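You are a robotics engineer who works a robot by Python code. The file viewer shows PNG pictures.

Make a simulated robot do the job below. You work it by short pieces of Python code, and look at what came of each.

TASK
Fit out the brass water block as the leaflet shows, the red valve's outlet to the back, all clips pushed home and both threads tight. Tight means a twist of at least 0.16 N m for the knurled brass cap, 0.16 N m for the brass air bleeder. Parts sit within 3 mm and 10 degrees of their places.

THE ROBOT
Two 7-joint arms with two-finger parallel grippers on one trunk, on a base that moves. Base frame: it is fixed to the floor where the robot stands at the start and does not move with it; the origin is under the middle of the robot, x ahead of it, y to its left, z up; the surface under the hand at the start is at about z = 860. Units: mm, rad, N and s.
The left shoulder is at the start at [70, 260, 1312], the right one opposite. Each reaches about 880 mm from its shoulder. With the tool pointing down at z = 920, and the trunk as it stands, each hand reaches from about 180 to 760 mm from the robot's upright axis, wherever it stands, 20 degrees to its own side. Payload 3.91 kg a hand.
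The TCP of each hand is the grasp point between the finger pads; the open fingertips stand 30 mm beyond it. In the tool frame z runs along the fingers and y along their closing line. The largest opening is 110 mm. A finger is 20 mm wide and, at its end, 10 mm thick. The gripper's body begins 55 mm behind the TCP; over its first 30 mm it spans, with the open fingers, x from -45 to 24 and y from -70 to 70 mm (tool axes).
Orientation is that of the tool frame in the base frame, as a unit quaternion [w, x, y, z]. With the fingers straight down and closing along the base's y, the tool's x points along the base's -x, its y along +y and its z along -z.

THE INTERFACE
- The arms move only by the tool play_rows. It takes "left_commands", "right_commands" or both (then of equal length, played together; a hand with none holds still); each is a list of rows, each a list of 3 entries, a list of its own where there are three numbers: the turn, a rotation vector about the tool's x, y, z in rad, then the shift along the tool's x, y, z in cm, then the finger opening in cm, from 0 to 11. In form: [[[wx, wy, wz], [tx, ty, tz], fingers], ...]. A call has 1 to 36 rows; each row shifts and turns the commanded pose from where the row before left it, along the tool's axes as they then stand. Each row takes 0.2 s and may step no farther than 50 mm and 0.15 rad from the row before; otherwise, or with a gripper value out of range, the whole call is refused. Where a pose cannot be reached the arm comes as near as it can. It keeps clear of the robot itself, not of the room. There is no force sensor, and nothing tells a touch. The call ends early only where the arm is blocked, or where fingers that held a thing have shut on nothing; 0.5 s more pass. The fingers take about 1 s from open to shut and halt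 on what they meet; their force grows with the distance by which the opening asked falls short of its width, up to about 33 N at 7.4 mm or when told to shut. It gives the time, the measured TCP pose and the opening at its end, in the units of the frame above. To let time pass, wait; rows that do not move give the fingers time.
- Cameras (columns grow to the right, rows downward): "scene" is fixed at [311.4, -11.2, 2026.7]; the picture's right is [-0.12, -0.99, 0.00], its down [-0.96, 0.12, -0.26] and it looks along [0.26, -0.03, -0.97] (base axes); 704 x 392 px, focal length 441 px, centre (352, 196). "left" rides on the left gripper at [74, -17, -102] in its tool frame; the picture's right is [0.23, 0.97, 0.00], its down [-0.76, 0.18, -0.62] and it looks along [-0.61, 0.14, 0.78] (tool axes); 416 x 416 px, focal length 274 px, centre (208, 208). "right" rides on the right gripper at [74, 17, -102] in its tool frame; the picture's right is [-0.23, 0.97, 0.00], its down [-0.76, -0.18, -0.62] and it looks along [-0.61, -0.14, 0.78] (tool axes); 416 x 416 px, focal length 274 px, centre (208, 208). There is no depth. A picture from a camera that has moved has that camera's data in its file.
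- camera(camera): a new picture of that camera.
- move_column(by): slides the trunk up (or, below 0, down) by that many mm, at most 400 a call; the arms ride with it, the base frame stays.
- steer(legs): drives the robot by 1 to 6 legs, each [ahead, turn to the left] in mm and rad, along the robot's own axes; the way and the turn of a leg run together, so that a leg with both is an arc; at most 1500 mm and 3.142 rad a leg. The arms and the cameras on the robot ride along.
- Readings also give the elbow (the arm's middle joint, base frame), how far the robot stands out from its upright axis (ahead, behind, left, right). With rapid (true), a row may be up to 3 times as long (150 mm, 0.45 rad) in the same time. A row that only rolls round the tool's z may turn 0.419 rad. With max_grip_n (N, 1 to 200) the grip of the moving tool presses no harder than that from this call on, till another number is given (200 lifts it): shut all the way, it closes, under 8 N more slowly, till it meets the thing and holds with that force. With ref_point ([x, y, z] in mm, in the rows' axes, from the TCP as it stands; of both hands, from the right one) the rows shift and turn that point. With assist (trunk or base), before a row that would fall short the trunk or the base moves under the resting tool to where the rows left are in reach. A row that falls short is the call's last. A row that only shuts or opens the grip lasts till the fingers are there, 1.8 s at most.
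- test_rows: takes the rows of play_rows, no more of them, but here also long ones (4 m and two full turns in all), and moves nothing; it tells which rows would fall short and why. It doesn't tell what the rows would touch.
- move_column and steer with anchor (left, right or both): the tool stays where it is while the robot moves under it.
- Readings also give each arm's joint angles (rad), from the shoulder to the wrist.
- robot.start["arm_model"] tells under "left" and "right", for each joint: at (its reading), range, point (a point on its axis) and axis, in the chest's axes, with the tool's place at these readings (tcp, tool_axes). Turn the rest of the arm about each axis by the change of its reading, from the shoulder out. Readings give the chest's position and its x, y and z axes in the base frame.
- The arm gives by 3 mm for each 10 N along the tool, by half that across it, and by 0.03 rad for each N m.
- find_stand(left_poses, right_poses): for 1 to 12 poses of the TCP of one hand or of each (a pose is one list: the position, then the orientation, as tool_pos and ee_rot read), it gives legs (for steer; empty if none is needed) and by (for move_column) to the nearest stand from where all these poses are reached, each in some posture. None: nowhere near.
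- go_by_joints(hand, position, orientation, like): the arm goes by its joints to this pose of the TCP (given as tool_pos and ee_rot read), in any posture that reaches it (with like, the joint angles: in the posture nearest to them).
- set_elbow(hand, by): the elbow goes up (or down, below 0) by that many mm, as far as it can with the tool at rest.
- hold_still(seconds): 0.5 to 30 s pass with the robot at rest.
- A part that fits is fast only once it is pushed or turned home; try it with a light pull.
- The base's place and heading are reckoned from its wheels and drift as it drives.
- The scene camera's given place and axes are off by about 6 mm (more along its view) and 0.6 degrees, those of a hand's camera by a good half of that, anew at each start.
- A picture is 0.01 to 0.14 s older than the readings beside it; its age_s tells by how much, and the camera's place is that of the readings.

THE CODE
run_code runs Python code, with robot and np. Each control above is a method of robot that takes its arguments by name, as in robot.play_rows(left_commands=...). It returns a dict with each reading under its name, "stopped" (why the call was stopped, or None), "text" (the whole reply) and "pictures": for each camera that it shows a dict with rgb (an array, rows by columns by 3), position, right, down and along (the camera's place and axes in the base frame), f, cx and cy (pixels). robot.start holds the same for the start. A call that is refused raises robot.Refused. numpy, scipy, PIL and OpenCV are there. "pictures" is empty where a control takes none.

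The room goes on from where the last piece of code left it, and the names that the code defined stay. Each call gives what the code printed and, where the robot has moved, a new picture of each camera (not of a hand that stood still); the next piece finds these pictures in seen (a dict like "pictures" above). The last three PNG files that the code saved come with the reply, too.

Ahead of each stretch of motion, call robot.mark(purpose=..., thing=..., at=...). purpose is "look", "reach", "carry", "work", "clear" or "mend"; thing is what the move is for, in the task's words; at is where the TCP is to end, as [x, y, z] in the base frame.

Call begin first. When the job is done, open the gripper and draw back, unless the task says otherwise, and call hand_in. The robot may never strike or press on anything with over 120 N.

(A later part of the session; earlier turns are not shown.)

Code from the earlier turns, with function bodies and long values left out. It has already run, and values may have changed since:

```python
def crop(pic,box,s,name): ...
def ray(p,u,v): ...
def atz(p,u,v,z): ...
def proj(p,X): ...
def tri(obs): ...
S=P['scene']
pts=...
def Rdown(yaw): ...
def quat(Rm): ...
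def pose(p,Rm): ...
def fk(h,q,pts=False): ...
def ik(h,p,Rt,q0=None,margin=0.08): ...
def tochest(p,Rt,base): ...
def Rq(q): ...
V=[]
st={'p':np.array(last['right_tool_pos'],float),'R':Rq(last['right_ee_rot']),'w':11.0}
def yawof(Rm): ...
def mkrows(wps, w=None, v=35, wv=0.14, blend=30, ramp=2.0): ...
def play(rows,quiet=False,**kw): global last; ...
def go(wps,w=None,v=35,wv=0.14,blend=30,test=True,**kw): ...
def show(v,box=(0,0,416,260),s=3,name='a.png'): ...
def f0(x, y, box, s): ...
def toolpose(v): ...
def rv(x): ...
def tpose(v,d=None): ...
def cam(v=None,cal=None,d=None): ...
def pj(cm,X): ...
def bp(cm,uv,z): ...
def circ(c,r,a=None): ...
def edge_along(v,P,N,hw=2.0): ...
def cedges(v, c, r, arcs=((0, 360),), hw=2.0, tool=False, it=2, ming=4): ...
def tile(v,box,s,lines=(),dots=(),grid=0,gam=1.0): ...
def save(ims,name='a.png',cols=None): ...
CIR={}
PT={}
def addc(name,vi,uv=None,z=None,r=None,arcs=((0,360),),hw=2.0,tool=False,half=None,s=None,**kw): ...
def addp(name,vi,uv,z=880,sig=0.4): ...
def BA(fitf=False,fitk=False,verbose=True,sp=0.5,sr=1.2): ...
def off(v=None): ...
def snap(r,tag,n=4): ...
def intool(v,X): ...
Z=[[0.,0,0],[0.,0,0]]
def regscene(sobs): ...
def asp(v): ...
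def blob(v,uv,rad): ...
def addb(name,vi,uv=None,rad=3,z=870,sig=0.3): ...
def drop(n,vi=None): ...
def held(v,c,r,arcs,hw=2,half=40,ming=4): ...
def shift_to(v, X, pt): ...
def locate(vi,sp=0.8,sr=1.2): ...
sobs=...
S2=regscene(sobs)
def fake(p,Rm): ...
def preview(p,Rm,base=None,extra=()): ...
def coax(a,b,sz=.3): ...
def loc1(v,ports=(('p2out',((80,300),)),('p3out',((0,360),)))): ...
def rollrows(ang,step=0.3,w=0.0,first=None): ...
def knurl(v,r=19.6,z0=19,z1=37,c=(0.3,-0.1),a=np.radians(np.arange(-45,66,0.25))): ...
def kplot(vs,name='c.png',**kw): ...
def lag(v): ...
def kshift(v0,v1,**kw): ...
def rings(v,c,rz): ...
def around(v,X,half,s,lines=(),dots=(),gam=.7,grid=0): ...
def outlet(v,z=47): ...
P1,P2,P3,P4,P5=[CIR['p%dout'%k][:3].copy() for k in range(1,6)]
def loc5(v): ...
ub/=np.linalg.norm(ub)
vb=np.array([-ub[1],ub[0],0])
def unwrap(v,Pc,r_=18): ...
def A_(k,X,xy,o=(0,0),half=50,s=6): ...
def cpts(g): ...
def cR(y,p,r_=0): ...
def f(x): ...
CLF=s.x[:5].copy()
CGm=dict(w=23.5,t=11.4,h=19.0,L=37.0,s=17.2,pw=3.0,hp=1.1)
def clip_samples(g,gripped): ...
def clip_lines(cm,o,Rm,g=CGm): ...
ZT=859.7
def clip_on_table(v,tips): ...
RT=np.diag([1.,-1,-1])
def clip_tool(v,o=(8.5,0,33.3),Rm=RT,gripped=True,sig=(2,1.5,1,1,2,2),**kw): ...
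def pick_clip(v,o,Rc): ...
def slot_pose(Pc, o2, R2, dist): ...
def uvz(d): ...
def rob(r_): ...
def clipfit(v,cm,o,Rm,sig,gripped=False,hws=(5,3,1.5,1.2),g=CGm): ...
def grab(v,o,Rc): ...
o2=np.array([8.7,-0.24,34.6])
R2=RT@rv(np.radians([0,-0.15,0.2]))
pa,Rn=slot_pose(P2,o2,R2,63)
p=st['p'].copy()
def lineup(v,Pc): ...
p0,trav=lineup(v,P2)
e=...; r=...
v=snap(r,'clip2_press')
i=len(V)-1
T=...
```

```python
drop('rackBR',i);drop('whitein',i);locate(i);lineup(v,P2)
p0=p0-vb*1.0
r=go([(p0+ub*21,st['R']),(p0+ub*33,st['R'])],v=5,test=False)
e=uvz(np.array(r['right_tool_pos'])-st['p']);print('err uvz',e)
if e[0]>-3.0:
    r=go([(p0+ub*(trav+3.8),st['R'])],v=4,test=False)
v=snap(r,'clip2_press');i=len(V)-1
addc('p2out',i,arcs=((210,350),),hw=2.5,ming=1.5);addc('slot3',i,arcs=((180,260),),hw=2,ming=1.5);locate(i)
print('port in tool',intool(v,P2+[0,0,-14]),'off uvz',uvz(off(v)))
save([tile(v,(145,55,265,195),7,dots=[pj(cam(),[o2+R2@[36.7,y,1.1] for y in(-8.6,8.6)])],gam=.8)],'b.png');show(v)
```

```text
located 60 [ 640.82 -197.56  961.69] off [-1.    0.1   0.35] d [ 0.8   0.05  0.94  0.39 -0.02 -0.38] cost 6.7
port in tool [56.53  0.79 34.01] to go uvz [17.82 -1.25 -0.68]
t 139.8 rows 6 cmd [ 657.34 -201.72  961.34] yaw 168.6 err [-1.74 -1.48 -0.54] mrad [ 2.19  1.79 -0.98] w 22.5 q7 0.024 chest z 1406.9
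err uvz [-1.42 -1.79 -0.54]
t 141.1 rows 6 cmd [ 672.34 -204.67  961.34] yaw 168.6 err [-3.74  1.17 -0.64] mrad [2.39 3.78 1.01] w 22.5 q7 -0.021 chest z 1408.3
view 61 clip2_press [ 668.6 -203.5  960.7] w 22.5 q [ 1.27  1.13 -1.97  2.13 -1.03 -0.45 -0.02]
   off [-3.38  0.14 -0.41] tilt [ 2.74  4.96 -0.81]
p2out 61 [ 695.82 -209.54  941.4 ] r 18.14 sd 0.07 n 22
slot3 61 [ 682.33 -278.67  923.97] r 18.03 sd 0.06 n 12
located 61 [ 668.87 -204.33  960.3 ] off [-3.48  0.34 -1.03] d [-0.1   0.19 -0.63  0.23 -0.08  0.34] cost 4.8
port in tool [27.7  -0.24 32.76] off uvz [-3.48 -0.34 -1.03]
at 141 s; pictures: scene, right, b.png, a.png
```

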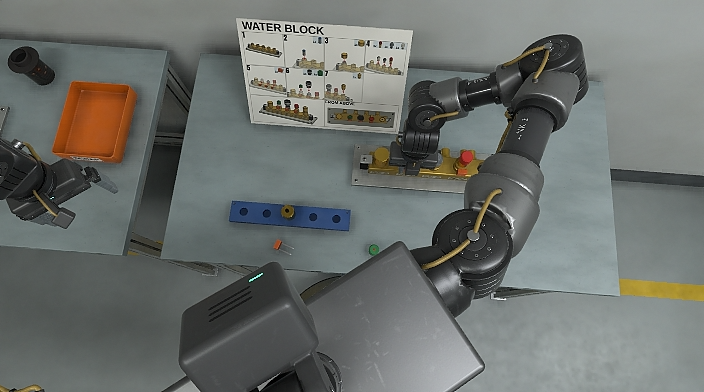

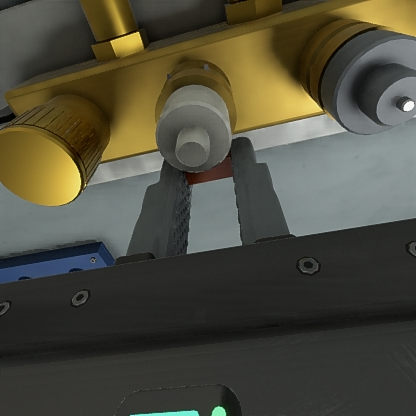

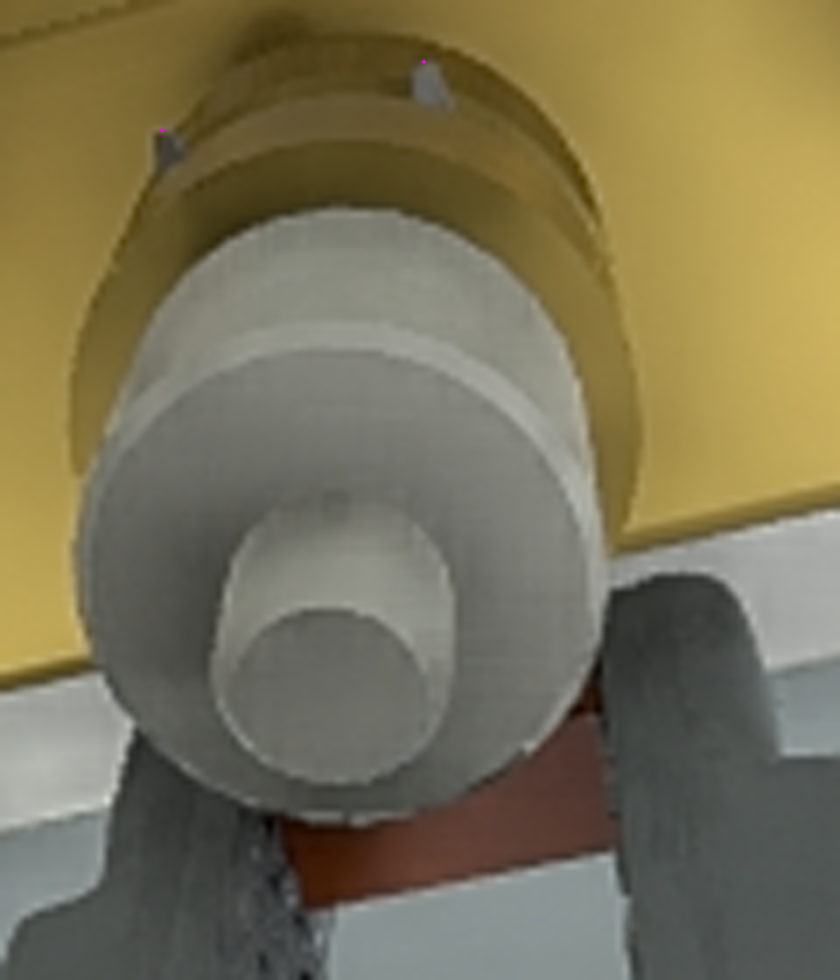

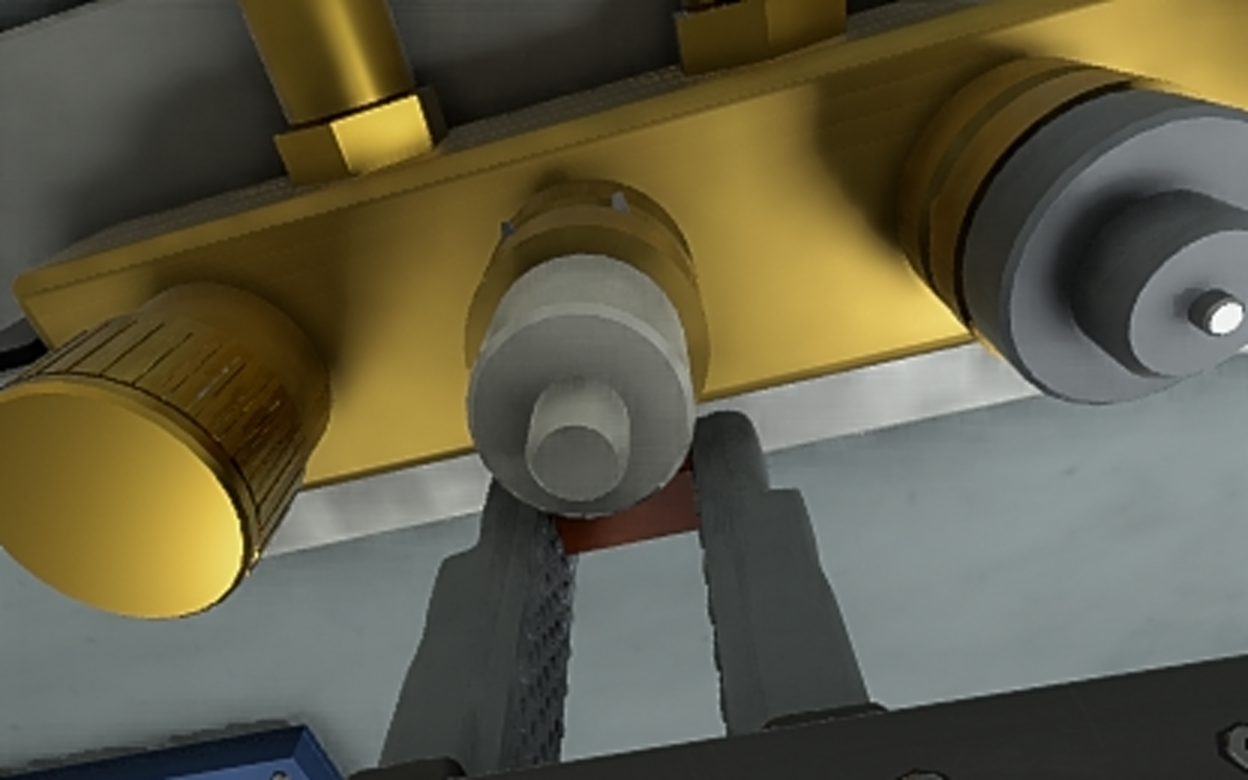

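```python
x0=intool(v,P2+[0,0,-14])[0]
r=go([(st['p']+ub*(uvz(off(v))[0]-1.3)+[0,0,-.5],st['R'])],v=6,test=False)
v=snap(r,'clip2_pull');i=len(V)-1;addc('p2out',i,arcs=((210,350),),hw=2.5,ming=1.5);addc('slot3',i,arcs=((180,260),),hw=2,ming=1.5);locate(i)
x1=intool(v,P2+[0,0,-14])[0];print(x0,x1,'off uvz',uvz(off(v)))
if abs(x1-x0)<0.5:
    oLF=np.r_[CLF[:2],ZT];RLF=cR(CLF[3],0);tp=oLF[:2]-8.5*RLF[:2,0];Rn=Rdown(CLF[3]+np.pi-0.002)
    robot.mark(purpose="clear",thing="clip",at=[float(x) for x in st['p']-ub*30+[0,0,50]])
    r=play([Z+[4.2]],quiet=True)
    robot.mark(purpose="reach",thing="clip",at=[float(tp[0]),float(tp[1]),893.])
    r=go([(st['p']-ub*25+[0,0,35],st['R']),([tp[0],tp[1],985],Rn),([tp[0],tp[1],893.3],Rn)],v=38,blend=25)
    v=snap(r,'clipLF_pre');o1,R1=clip_tool(v,intool(v,oLF),tpose(v)[1].T@RLF,False,(2,2,.8,.1,.1,2))
    save(tile(v,(145,55,265,195),5,clip_lines(cam(),o1,R1)))
```

```text
t 141.9 rows 3 cmd [ 667.66 -203.74  960.84] yaw 168.6 err [ 0.74  0.24 -0.14] mrad [ 1.99 -0.2  -0.98] w 22.5 q7 -0.012 chest z 1407.6
view 62 clip2_pull [ 668.4 -203.5  960.7] w 22.5 q [ 1.27  1.13 -1.97  2.14 -1.03 -0.46 -0.01]
   off [ 1.23 -0.38 -0.05] tilt [ 3.28 -1.51 -1.36]
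p2out 62 [ 695.82 -209.05  941.4 ] r 18.24 sd 0.09 n 23
slot3 62 [ 682.26 -278.2   923.97] r 18.19 sd 0.08 n 12
located 62 [ 668.68 -204.34  960.17] off [ 1.03 -0.6  -0.67] d [-0.2  -0.22 -0.62  0.09  0.    0.19] cost 7.5
27.704962642315806 27.67889097958173 off uvz [ 1.12 -0.39 -0.67]
t 147.2 rows 20 cmd [524.28 155.73 893.3 ] yaw 59.4 err [-1.38 -0.23 -0.2 ] mrad [0.  0.  0.7] w 41.9 q7 2.67 chest z 1408.8
view 63 clipLF_pre [522.9 155.5 893.1] w 41.9 q [ 1.18 -0.04 -2.03  1.64 -1.16 -0.42  2.67]
   off [-0.98 -0.4   0.24] tilt [-0.16  1.43 -0.04]
clipfit n 74 rms px 0.16 dx [ 0.09 -0.76  0.35 -0.01 -0.01 -0.06]
   clip in tool [ 7.72  0.07 33.5 ] roll/pitch/yaw [0.06 0.04 0.06] tip [44.42  0.03 32.43]
at 147 s; pictures: scene, right, a.png
```

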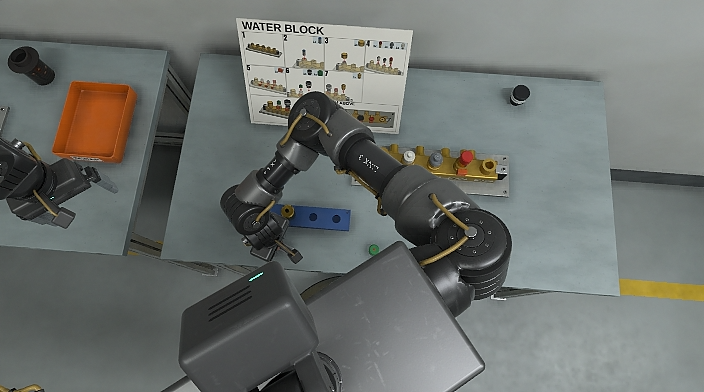

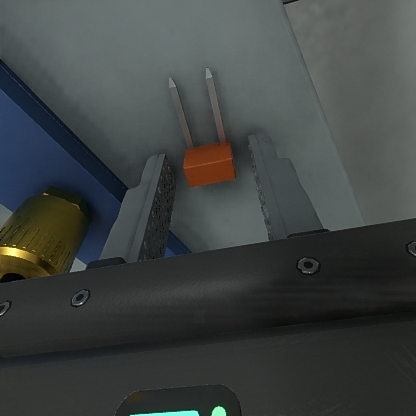

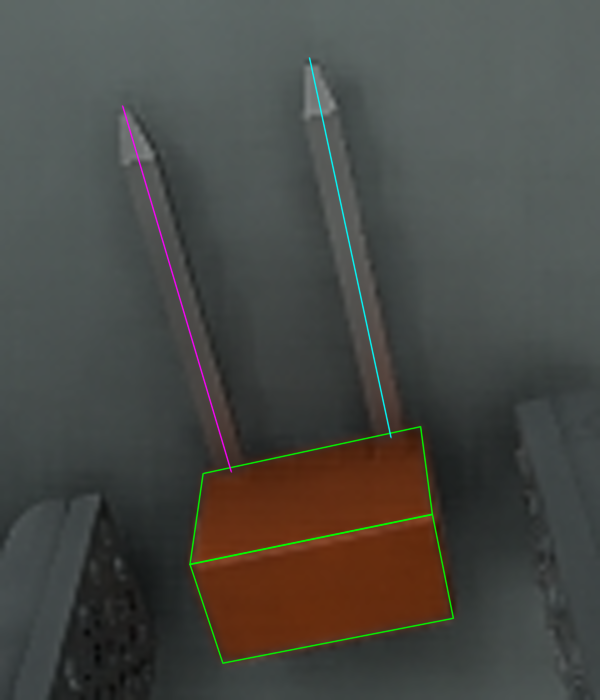

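```python
r=play([Z+[0.0]])
v=snap(r,'clip_grip');o2,R2=clip_tool(v,o1*[1,0,1],R1,True,(1,1,.3,.2,.2,2),hws=(3,1.5,1.2))
pa,Rn=slot_pose(P3,o2,R2,63);print(pa)
robot.mark(purpose="carry",thing="clip",at=[float(x) for x in slot_pose(P3,o2,R2,18.8)[0]])
p=st['p'].copy()
r=go([([p[0],p[1]-8,992],Rdown(np.radians(75))),([pa[0]-4,pa[1],1005],Rn),(pa-[.3,-.3,0],Rn)],blend=28,v=40)
v=snap(r,'clip3_front');i=len(V)-1
CIR['greyin']=np.r_[P3+[0,0,14.3],16.9]
save(tile(v,(0,0,416,200),3,clip_lines(cam(),o2,R2)+[pj(cam(v),circ(CIR[n][:3],CIR[n][3])) for n in('greyin','p2out','p3out','slot2')]),'b.png');show(v)
```

```text
t 148.0 rows 1 cmd [524.28 155.73 893.3 ] yaw 59.4 err [-2.58  0.27  0.3 ] mrad [1.74 0.99 0.7 ] w 22.6 q7 2.672 chest z 1408.8
view 64 clip_grip [521.7 156.  893.6] w 22.6 q [ 1.18 -0.04 -2.03  1.64 -1.16 -0.42  2.67]
   off [-1.67  0.02  0.19] tilt [ 1.92  0.65 -1.05]
clipfit n 69 rms px 0.19 dx [-0.13  0.24 -0.04 -0.   -0.02  0.06]
   clip in tool [ 7.59 -0.24 33.54] roll/pitch/yaw [0.06 0.03 0.11] tip [44.29 -0.31 32.46]
[ 613.14 -264.78  959.73]
t 152.2 rows 18 cmd [ 612.84 -264.48  959.73] yaw 168.7 err [-2.34 -3.32  0.97] mrad [ 1.4  -6.17  1.49] w 22.6 q7 -0.164 chest z 1407.6
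view 65 clip3_front [ 610.5 -267.8  960.7] w 22.6 q [ 1.28  1.32 -2.15  2.27 -0.88 -0.58 -0.16]
   off [-1.16 -3.74  0.93] tilt [ 1.85 -6.46  0.4 ]
at 152 s; pictures: scene, right, b.png, a.png
```

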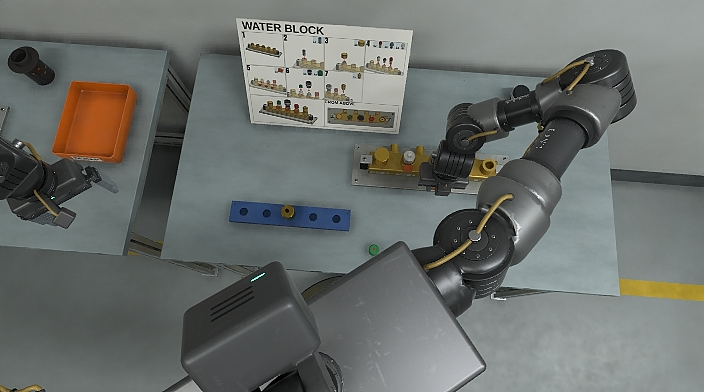

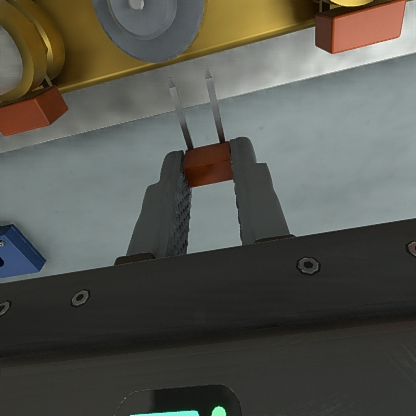

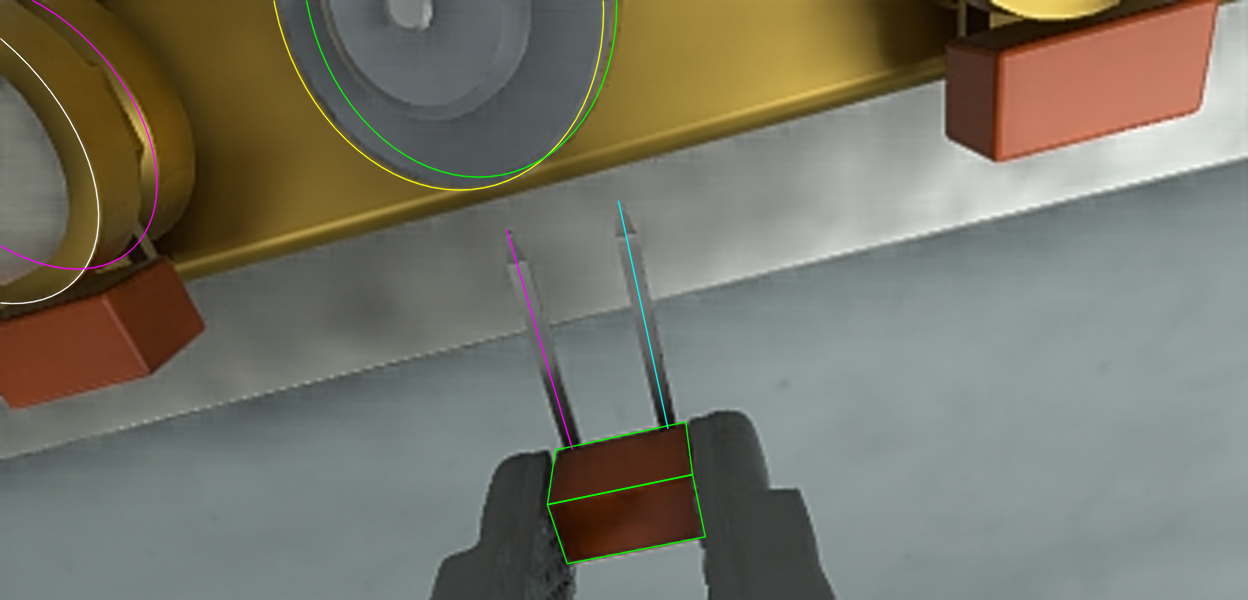

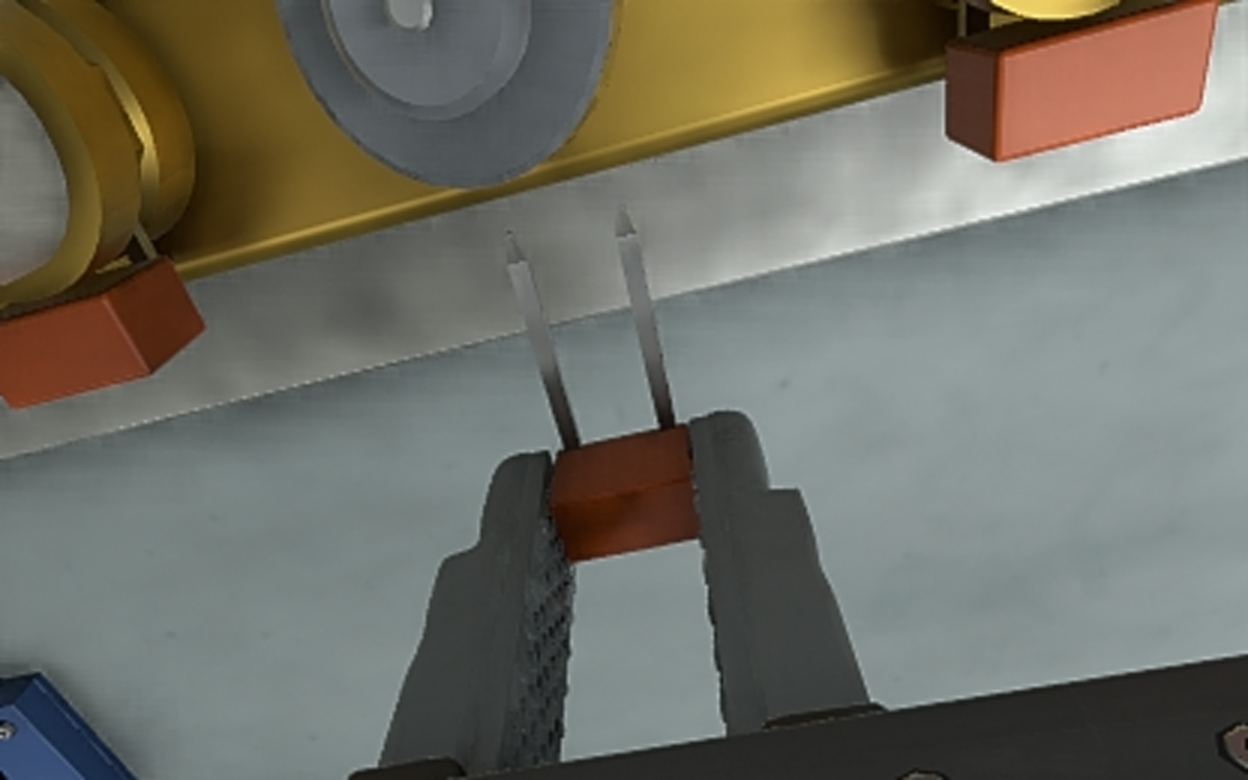

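```python
def loc3(i):
    addc('greyin',i,arcs=((70,170),),hw=3);addc('p2out',i,arcs=((-60,40),),hw=2.5,ming=1.5);addc('slot2',i,arcs=((-70,20),),hw=2,ming=1.5);locate(i)
loc3(i)
p1_,trav=lineup(v,P3)
r=go([(st['p']+0.7*(p1_-st['p'])+ub*7,st['R'])],v=6,test=False)
v=snap(r,'clip3_close');i=len(V)-1;loc3(i)
p0,trav=lineup(v,P3);print(trav,'off uvz',uvz(off(v)))
save(tile(v,(0,0,416,200),3,clip_lines(cam(),o2,R2)+[pj(cam(v),circ(CIR[n][:3],CIR[n][3])) for n in('greyin','p2out','p3out','slot2')]),'b.png')
```

```text
greyin 65 [ 682.78 -279.36  955.57] r 17.71 sd 0.06 n 19
p2out 65 [ 695.87 -210.    941.4 ] r 17.99 sd 0.06 n 18
slot2 65 [ 695.76 -210.27  924.1 ] r 17.74 sd 0.05 n 13
located 65 [ 611.78 -267.9   960.71] off [-1.06 -3.42  0.98] d [ 0.1   0.31  0.05  0.95 -0.12  0.7 ] cost 16.9
port in tool [71.12 -3.56 33.87] to go uvz [33.54  3.17 -1.2 ]
t 153.2 rows 3 cmd [ 620.09 -263.87  958.97] yaw 168.7 err [-0.89 -2.53  0.63] mrad [ 4.18  1.6  -0.5 ] w 22.6 q7 -0.169 chest z 1407.9
view 66 clip3_close [ 619.2 -266.4  959.6] w 22.6 q [ 1.29  1.31 -2.14  2.24 -0.89 -0.55 -0.17]
   off [-0.67 -2.43  0.76] tilt [ 2.03  1.73 -1.3 ]
greyin 66 [ 682.45 -279.14  955.57] r 17.19 sd 0.05 n 19
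p2out 66 [ 695.68 -210.41  941.4 ] r 17.94 sd 0.05 n 18
slot2 66 [ 695.91 -210.55  924.1 ] r 17.90 sd 0.06 n 15
located 66 [ 619.62 -265.83  960.17] off [-0.47 -1.96  1.2 ] d [ 0.2   0.46  0.43  1.5  -0.03  1.01] cost 13.5
port in tool [64.11 -0.12 32.74] to go uvz [26.51 -0.29 -0.35]
37.71122283153399 off uvz [-0.08 -2.02  1.2 ]
at 153 s; pictures: scene, right, b.png
```

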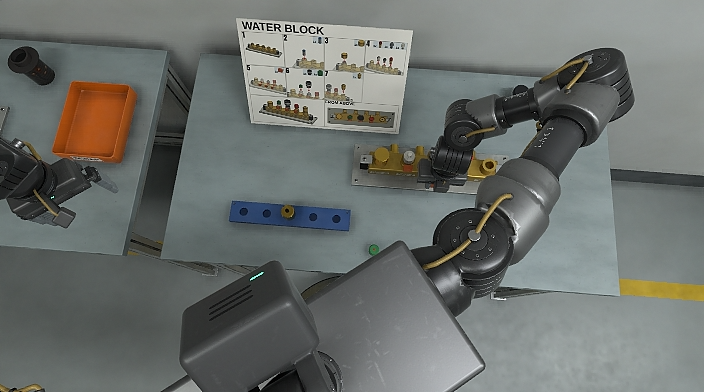

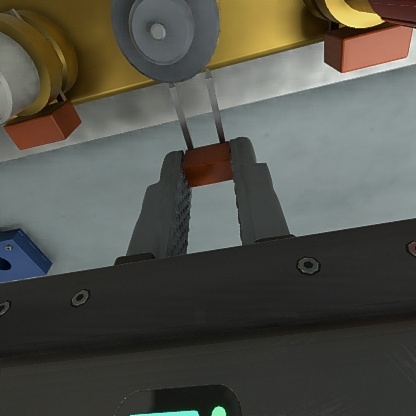

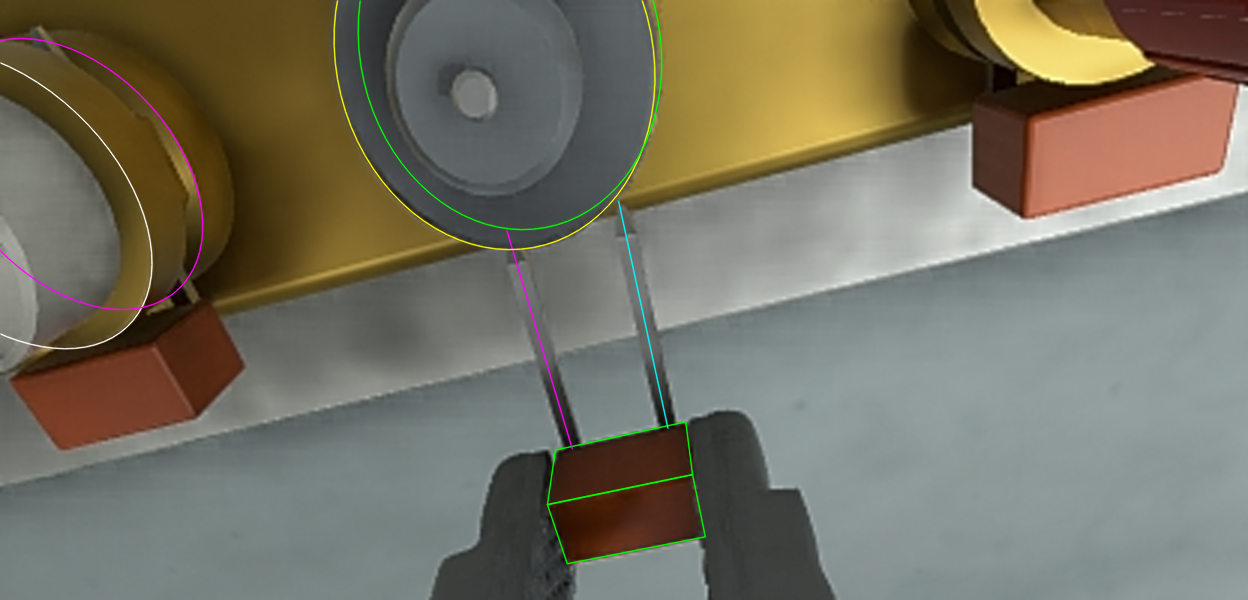

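```python
p0=p0-vb*0.5+[0,0,0.2]
robot.mark(purpose="work",thing="clip",at=[float(x) for x in p0+ub*trav])
r=go([(p0+ub*14,st['R'])],v=5,test=False)
e=uvz(np.array(r['right_tool_pos'])-st['p']);print('err uvz',e)
if e[0]>-2.8:
    r=go([(p0+ub*(trav-8),st['R'])],v=5,test=False)
    e=uvz(np.array(r['right_tool_pos'])-st['p']);print('err uvz',e)
    if e[0]>-3: r=go([(p0+ub*(trav+3.8),st['R'])],v=4,test=False)
v=snap(r,'clip3_press');i=len(V)-1
def loc3b(i):
    addc('p2out',i,arcs=((240,380),),hw=3,ming=1.5);addc('p4out',i,arcs=((130,260),),hw=3,ming=1.5);locate(i)
loc3b(i);x0=intool(v,P3+[0,0,-14])[0]
print('port in tool',intool(v,P3+[0,0,-14]),'off uvz',uvz(off(v)),'front face',x0-o2[0])
save([tile(v,(145,55,265,195),7,dots=[pj(cam(),[o2+R2@[36.7,y,1.1] for y in(-8.6,8.6)])],gam=.8)],'b.png');show(v)
if x0-o2[0]<19.5:
    r=go([(st['p']+ub*(uvz(off(v))[0]-1.3),st['R'])],v=6,test=False)
    v=snap(r,'clip3_pull');i=len(V)-1;loc3b(i);print(x0,intool(v,P3+[0,0,-14])[0],'off uvz',uvz(off(v)))
```

```text
t 154.5 rows 5 cmd [ 633.68 -267.32  958.85] yaw 168.7 err [-1.58 -0.98  0.35] mrad [ 2.19  1.79 -0.5 ] w 22.6 q7 -0.195 chest z 1407.9
err uvz [-1.36 -1.27  0.35]
t 156.2 rows 6 cmd [ 649.1  -270.34  958.85] yaw 168.7 err [-0.5  -0.46  1.15] mrad [ 4.18  1.6  -0.5 ] w 22.6 q7 -0.225 chest z 1407.9
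err uvz [-0.4  -0.54  1.15]
t 157.4 rows 5 cmd [ 660.68 -272.62  958.85] yaw 168.7 err [-4.38 -0.08  0.95] mrad [2.58 5.77 1.49] w 22.6 q7 -0.246 chest z 1407.8
view 67 clip3_press [ 656.3 -272.7  959.8] w 22.6 q [ 1.32  1.32 -2.1   2.13 -0.91 -0.43 -0.25]
   off [-3.96 -0.57  0.91] tilt [ 2.66  5.12 -0.64]
p2out 67 [ 695.74 -209.53  941.4 ] r 18.09 sd 0.06 n 24
p4out 67 [ 668.56 -346.82  941.08] r 18.10 sd 0.07 n 25
located 67 [ 657.03 -273.3   960.02] off [-3.64 -0.69  1.16] d [ 0.32 -0.12  0.26  0.32 -0.14  1.21] cost 6.2
port in tool [26.06 -0.09 32.61] off uvz [-3.44 -1.38  1.16] front face 18.46336650491629
t 158.2 rows 3 cmd [ 656.02 -271.7   958.85] yaw 168.7 err [ 0.08 -0.9   0.95] mrad [ 1.99 -0.2   1.49] w 22.6 q7 -0.241 chest z 1406.4
view 68 clip3_pull [ 656.1 -272.6  959.8] w 22.6 q [ 1.32  1.32 -2.1   2.14 -0.91 -0.45 -0.24]
   off [ 0.44 -1.96  0.95] tilt [ 1.02 -0.23 -0.03]
p2out 68 [ 695.62 -209.95  941.4 ] r 18.09 sd 0.07 n 25
p4out 68 [ 668.48 -347.39  941.08] r 18.10 sd 0.07 n 24
located 68 [ 656.83 -273.26  959.91] off [ 0.81 -1.55  1.05] d [ 0.37  0.41  0.1   0.28 -0.1   0.88] cost 5.7
26.05735244587396 26.08248659031326 off uvz [ 1.09 -1.37  1.05]
at 158 s; pictures: scene, right, b.png, a.png
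```

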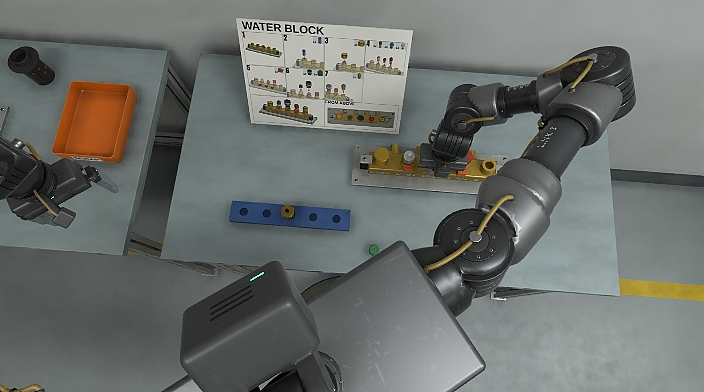

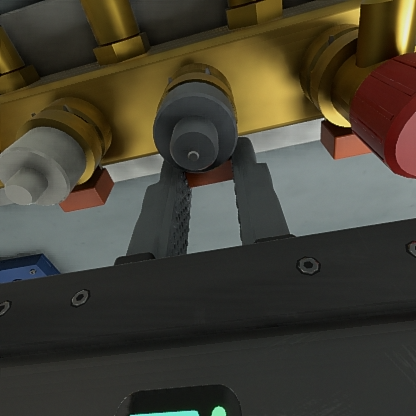

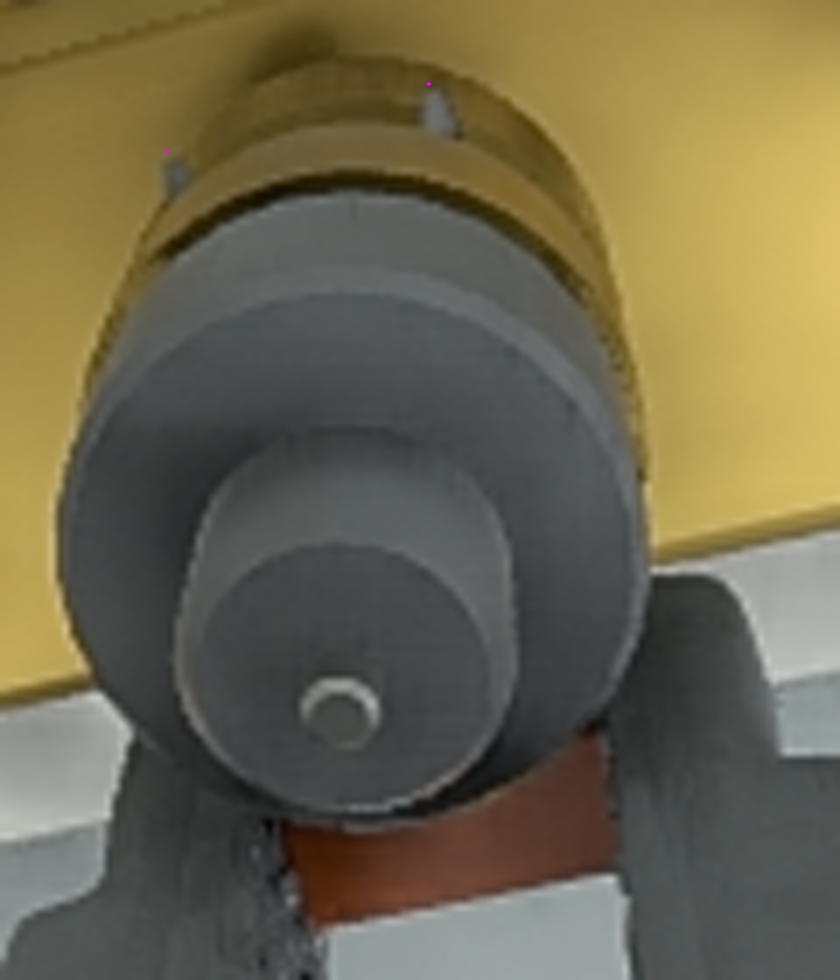

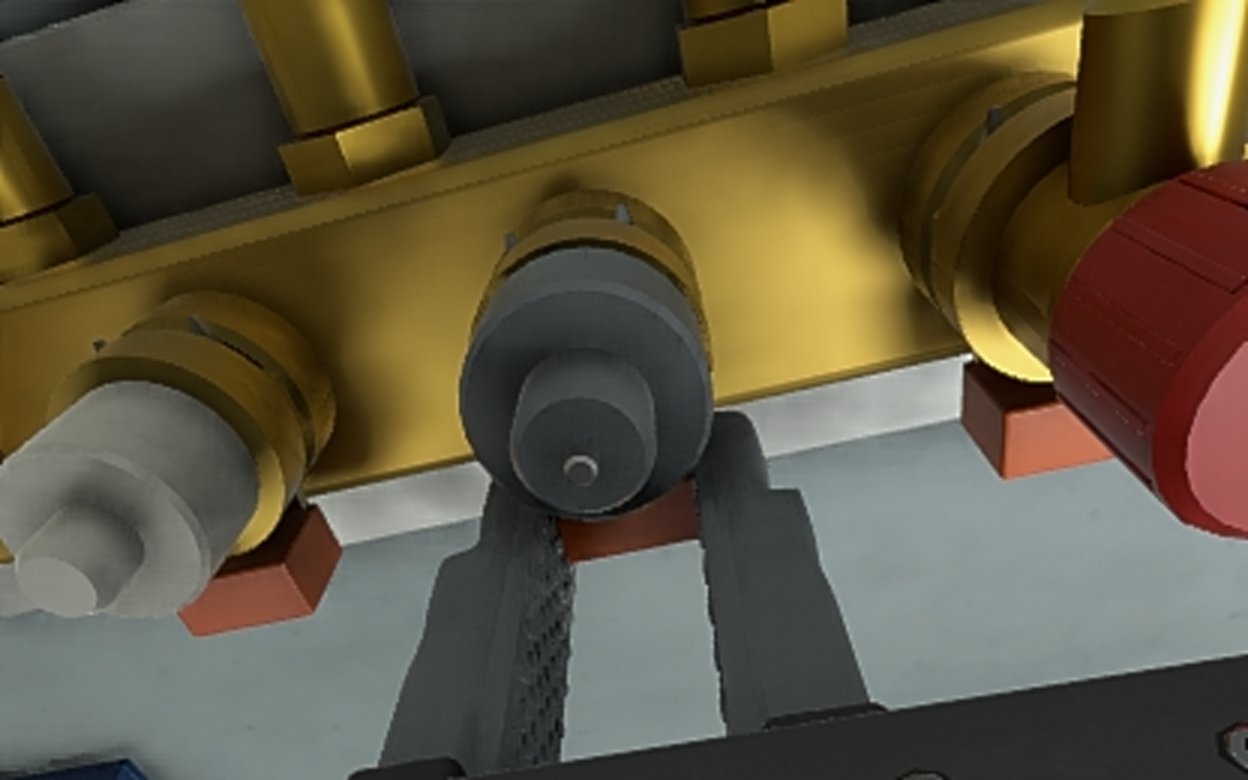

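```python
print(tri([(asp(V[27]),45.5,267),(asp(V[43]),70.3,266.3),(S2,*pts['green'][:2])]))
save([tile(V[27],(25,232,80,282),9,grid=10,gam=.7),tile(V[43],(48,235,103,285),9,grid=10,gam=.7)],'a.png')
sobs+=[(P5,pts['p5'][:2]),(PT['sBR'],(340+987/6,110+292/6)),(PT['sFR'],(340+990/6,110+491/6)),(np.r_[807.29-5.85*np.cos(np.radians(-79.8)),-422.22-5.85*np.sin(np.radians(-79.8)),878.7],(440+260/8,70+419/8))]
S2=regscene(sobs)
for z in (900,910,920,930):
    c=atz(S2,440+652/8,70+180/8,z);print(c,np.linalg.norm(atz(S2,440+720/8,70+180/8,z)-atz(S2,440+584/8,70+180/8,z)))
print('foot',atz(S2,440+608/8,70+238/8,860))
Bk=atz(S2,440+652/8,70+180/8,912)
Rn=Rdown(np.radians(160))
wps=[(st['p']-ub*20+[0,0,30],st['R']),(st['p']-ub*20+[0,0,95],st['R']),([Bk[0]-10,Bk[1]+12,1040],Rn),([Bk[0],Bk[1],980],Rn)]
rows=mkrows(wps+[([Bk[0]+3,Bk[1]-3,910],Rn)],7.2,38,0.14,25);print(len(rows),robot.test_rows(right_commands=rows)['text'])
```

```text
(array([479.46, -95.01, 882.77]), [array([ 0.6, -0.6]), array([-0.8,  0.4]), array([0.3, 0.2])])
scene fit [ 3.58 -3.5  -6.3   6.82 -3.71 -7.46] 1.3470192601692332
[ 872.02 -564.2   900.  ] 48.10664266805849
[ 867.05 -559.3   910.  ] 47.67727097623879
[ 862.07 -554.39  920.  ] 47.2478992844192
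[ 857.1  -549.49  930.  ] 46.81852759259961
foot [ 870.68 -562.79  860.  ]
18 every row is in reach
at 158 s; pictures: scene, a.png
```

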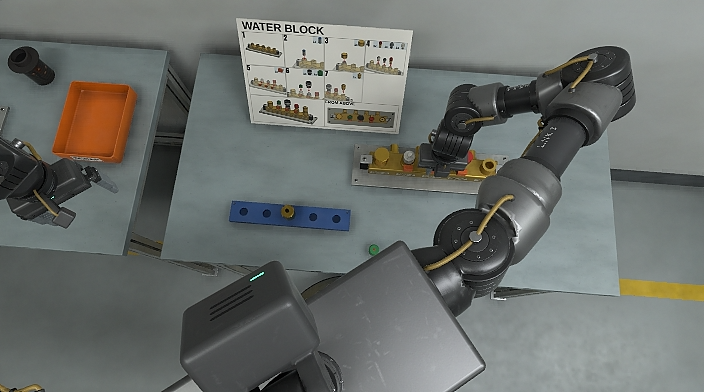

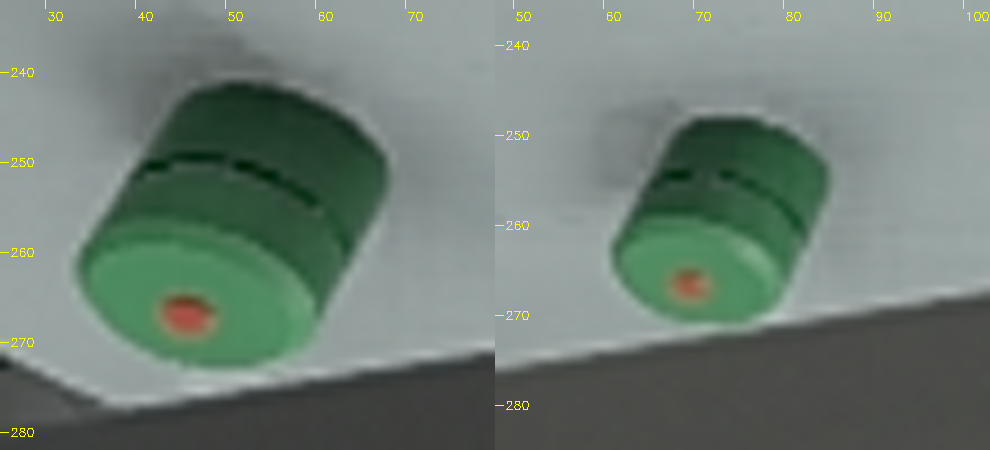

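```python
crop(S,(560,60,704,220),6,'a.png')
for uv,z in [((650,183),0),((700,187),0),((650,171),100),((603,81),860),((520,76),860)]:
    X=atz(S2,*uv,z);print(uv,X,X@ub)
print(np.array([870.7,-562.8,0])@ub)
```

```text
(650, 183) [  775.31 -1515.21     0.  ] 1052.6890689224556
(700, 187) [  728.5  -1748.01     0.  ] 1051.6114811579048
(650, 171) [  808.78 -1458.     100.  ] 1074.514517849632
(603, 81) [ 901.75 -831.34  860.  ] 1045.0154815241679
(520, 76) [ 945.68 -591.18  860.  ] 1041.85203162186
962.8136695543683
at 158 s; pictures: a.png
```

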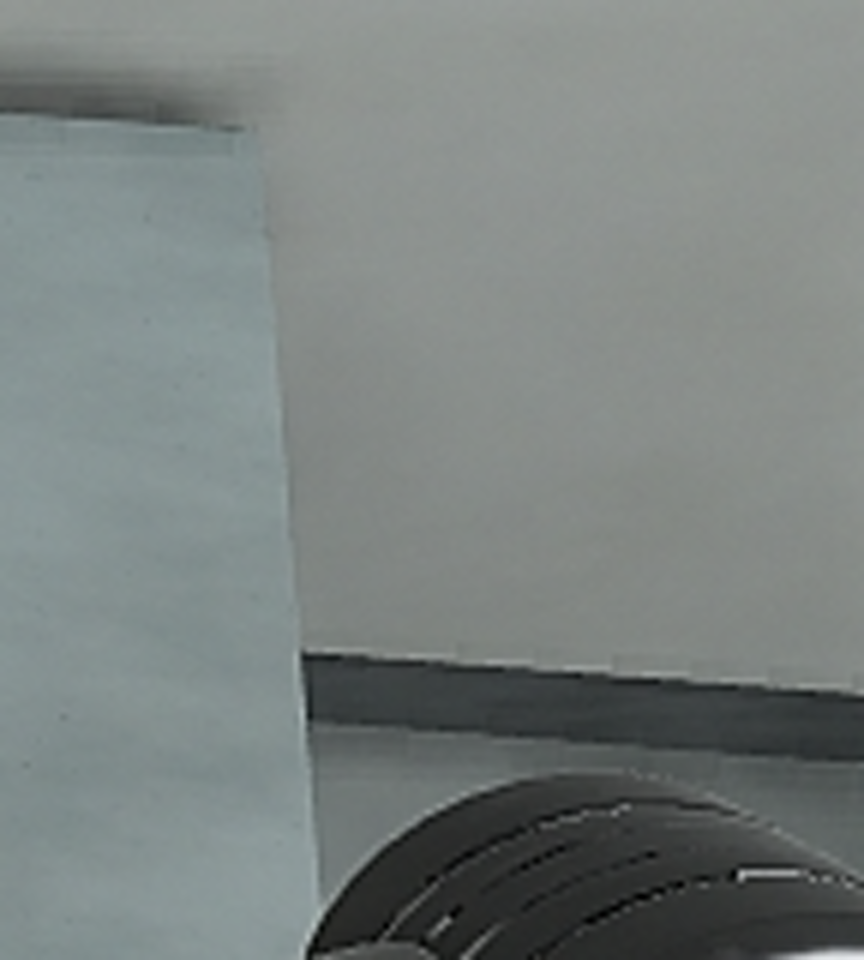

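```python
Bk=np.array([870.5,-562.5,903]);Rn=Rdown(np.radians(-102))
wps=[(st['p']-ub*20+[0,0,32],st['R']),(st['p']-ub*20+[0,0,100],Rdown(np.radians(-172))),([815,-500,1035],Rn),([Bk[0]-6,Bk[1]+6,965],Rn)]
rows=mkrows(wps+[([Bk[0]+3,Bk[1]-3,908],Rn)],6.6,38,0.14,25);t=robot.test_rows(right_commands=rows)['text'];print(len(rows),t)
if 'every row' in t:
    robot.mark(purpose="clear",thing="clip",at=[float(x) for x in wps[1][0]])
    r=play([Z+[4.0]],quiet=True)
    robot.mark(purpose="reach",thing="black knob",at=[float(Bk[0]),float(Bk[1]),915.])
    rows=mkrows(wps,6.6,38,0.14,25)
    for k in range(3): rows[k][2]=4.0
    r=play(rows)
    v=snap(r,'black_over');i=len(V)-1;show(v)
    save(tile(v,(150,85,270,205),8,grid=10,gam=.55),'b.png')
```

```text
19 every row is in reach
t 162.8 rows 17 cmd [ 864.5 -556.5  965. ] yaw -102.0 err [ 0.  -3.   0.1] mrad [1.55 1.26 1.24] w 65.8 q7 -2.749 chest z 1407.0
view 69 black_over [ 864.5 -559.5  965.1] w 65.8 q [ 1.21  1.16 -2.18  0.59 -0.81  0.63 -2.75]
   off [ 0.79 -2.8   0.22] tilt [1.56 1.46 0.21]
at 163 s; pictures: scene, right, a.png, b.png
```

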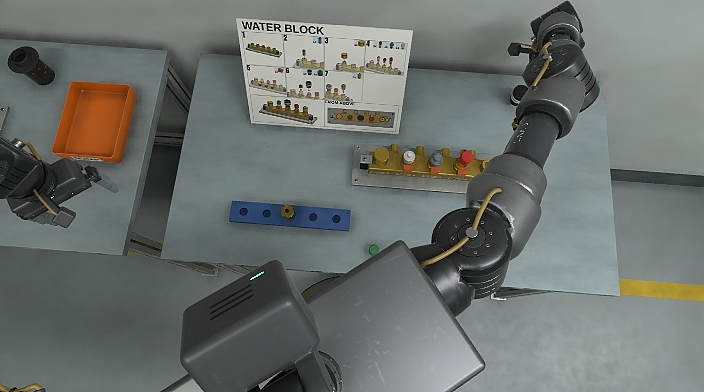

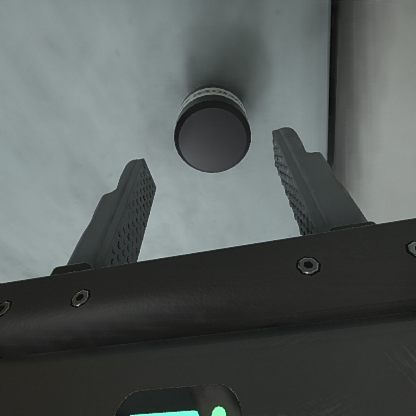

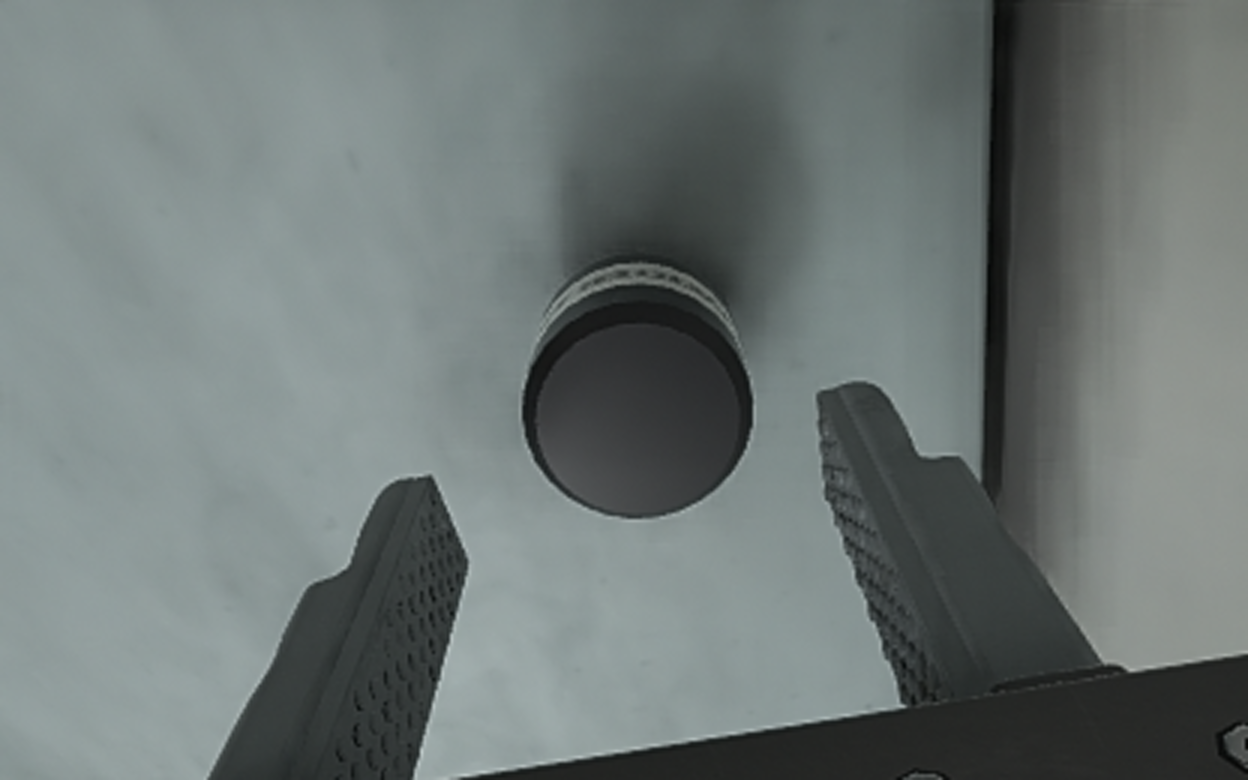

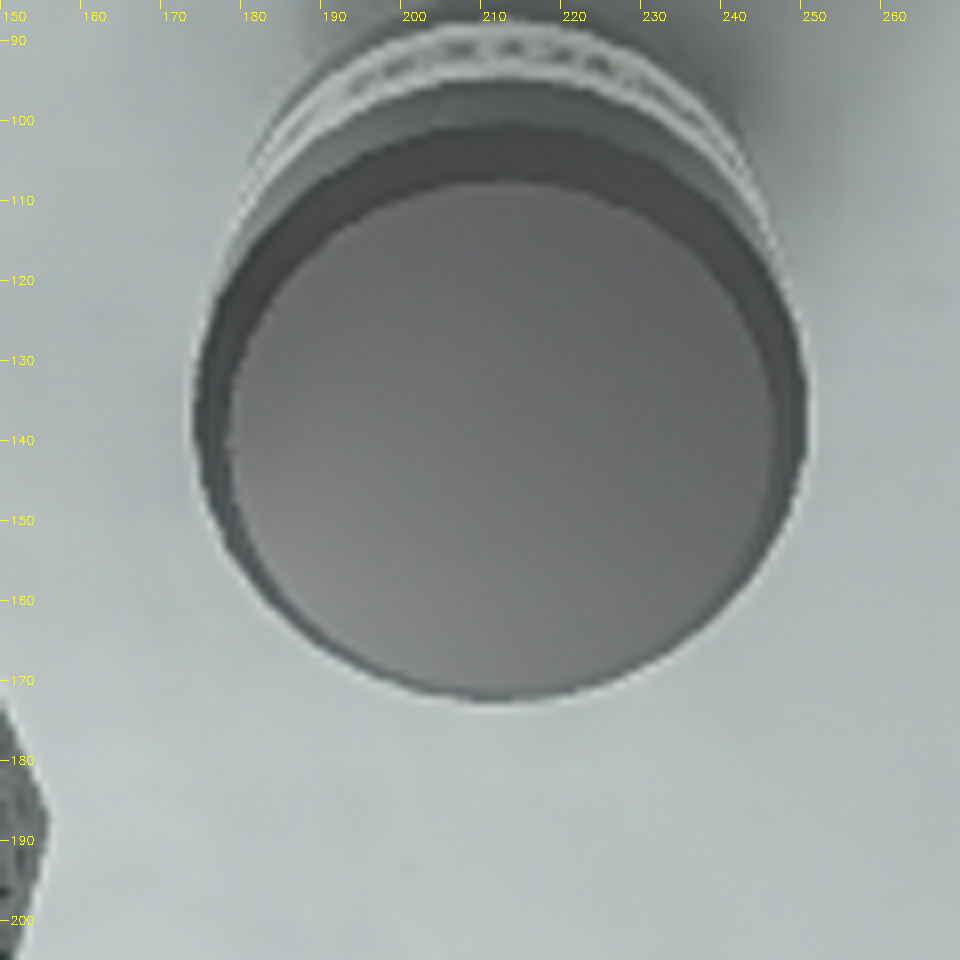

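```python
T=[addc('blacktop',i,(212.7,141),905,20.5,hw=3)]
u=pj(cam(v),CIR['blacktop'][:3]);X,e=tri([(asp(v),*u),(S2,440+652/8,70+181/8)]);print(X,e)
T.append(addc('blackrim',i,pj(cam(v),CIR['blacktop'][:3]-[0,0,3]),902,23.3,arcs=((-10,190),),hw=2))
tgt=np.r_[X[:2],X[2]+8]
robot.mark(purpose="reach",thing="black knob",at=[float(x) for x in tgt])
r=go([(tgt-0.5*off(v),st['R'])],v=18)
v=snap(r,'black_pre');i=len(V)-1
T+=[addc('blacktop',i,pj(cam(v),X),hw=5),addc('blackrim',i,pj(cam(v),X-[0,0,3]),arcs=((-10,190),),hw=5)]
save(T,'c.png');save(tile(v,(140,95,280,240),7,grid=10,gam=.55),'b.png')
```

```text
blacktop 69 [ 865.22 -562.81  905.  ] r 21.26 sd 0.10 n 51
[ 866.39 -559.62  910.71] [array([-0.3, -1.1]), array([ 0.2, -0.1])]
blackrim 69 [ 865.27 -562.7   902.  ] r 24.30 sd 0.10 n 41
t 164.3 rows 5 cmd [ 866.   -558.23  918.6 ] yaw -102.0 err [-0.8   0.83  0.4 ] mrad [ 1.55  1.26 -1.57] w 65.8 q7 -2.601 chest z 1407.0
view 70 black_pre [ 865.2 -557.4  919. ] w 65.8 q [ 0.99  1.03 -2.21  0.36 -0.6   0.8  -2.6 ]
   off [-0.19  0.41  0.64] tilt [ 0.1  -0.72 -2.04]
blacktop 70 [ 863.95 -564.05  905.  ] r 21.94 sd 0.11 n 58
blackrim 70 [ 864.1 -563.7  902. ] r 24.90 sd 0.09 n 40
at 164 s; pictures: scene, right, c.png, b.png
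```

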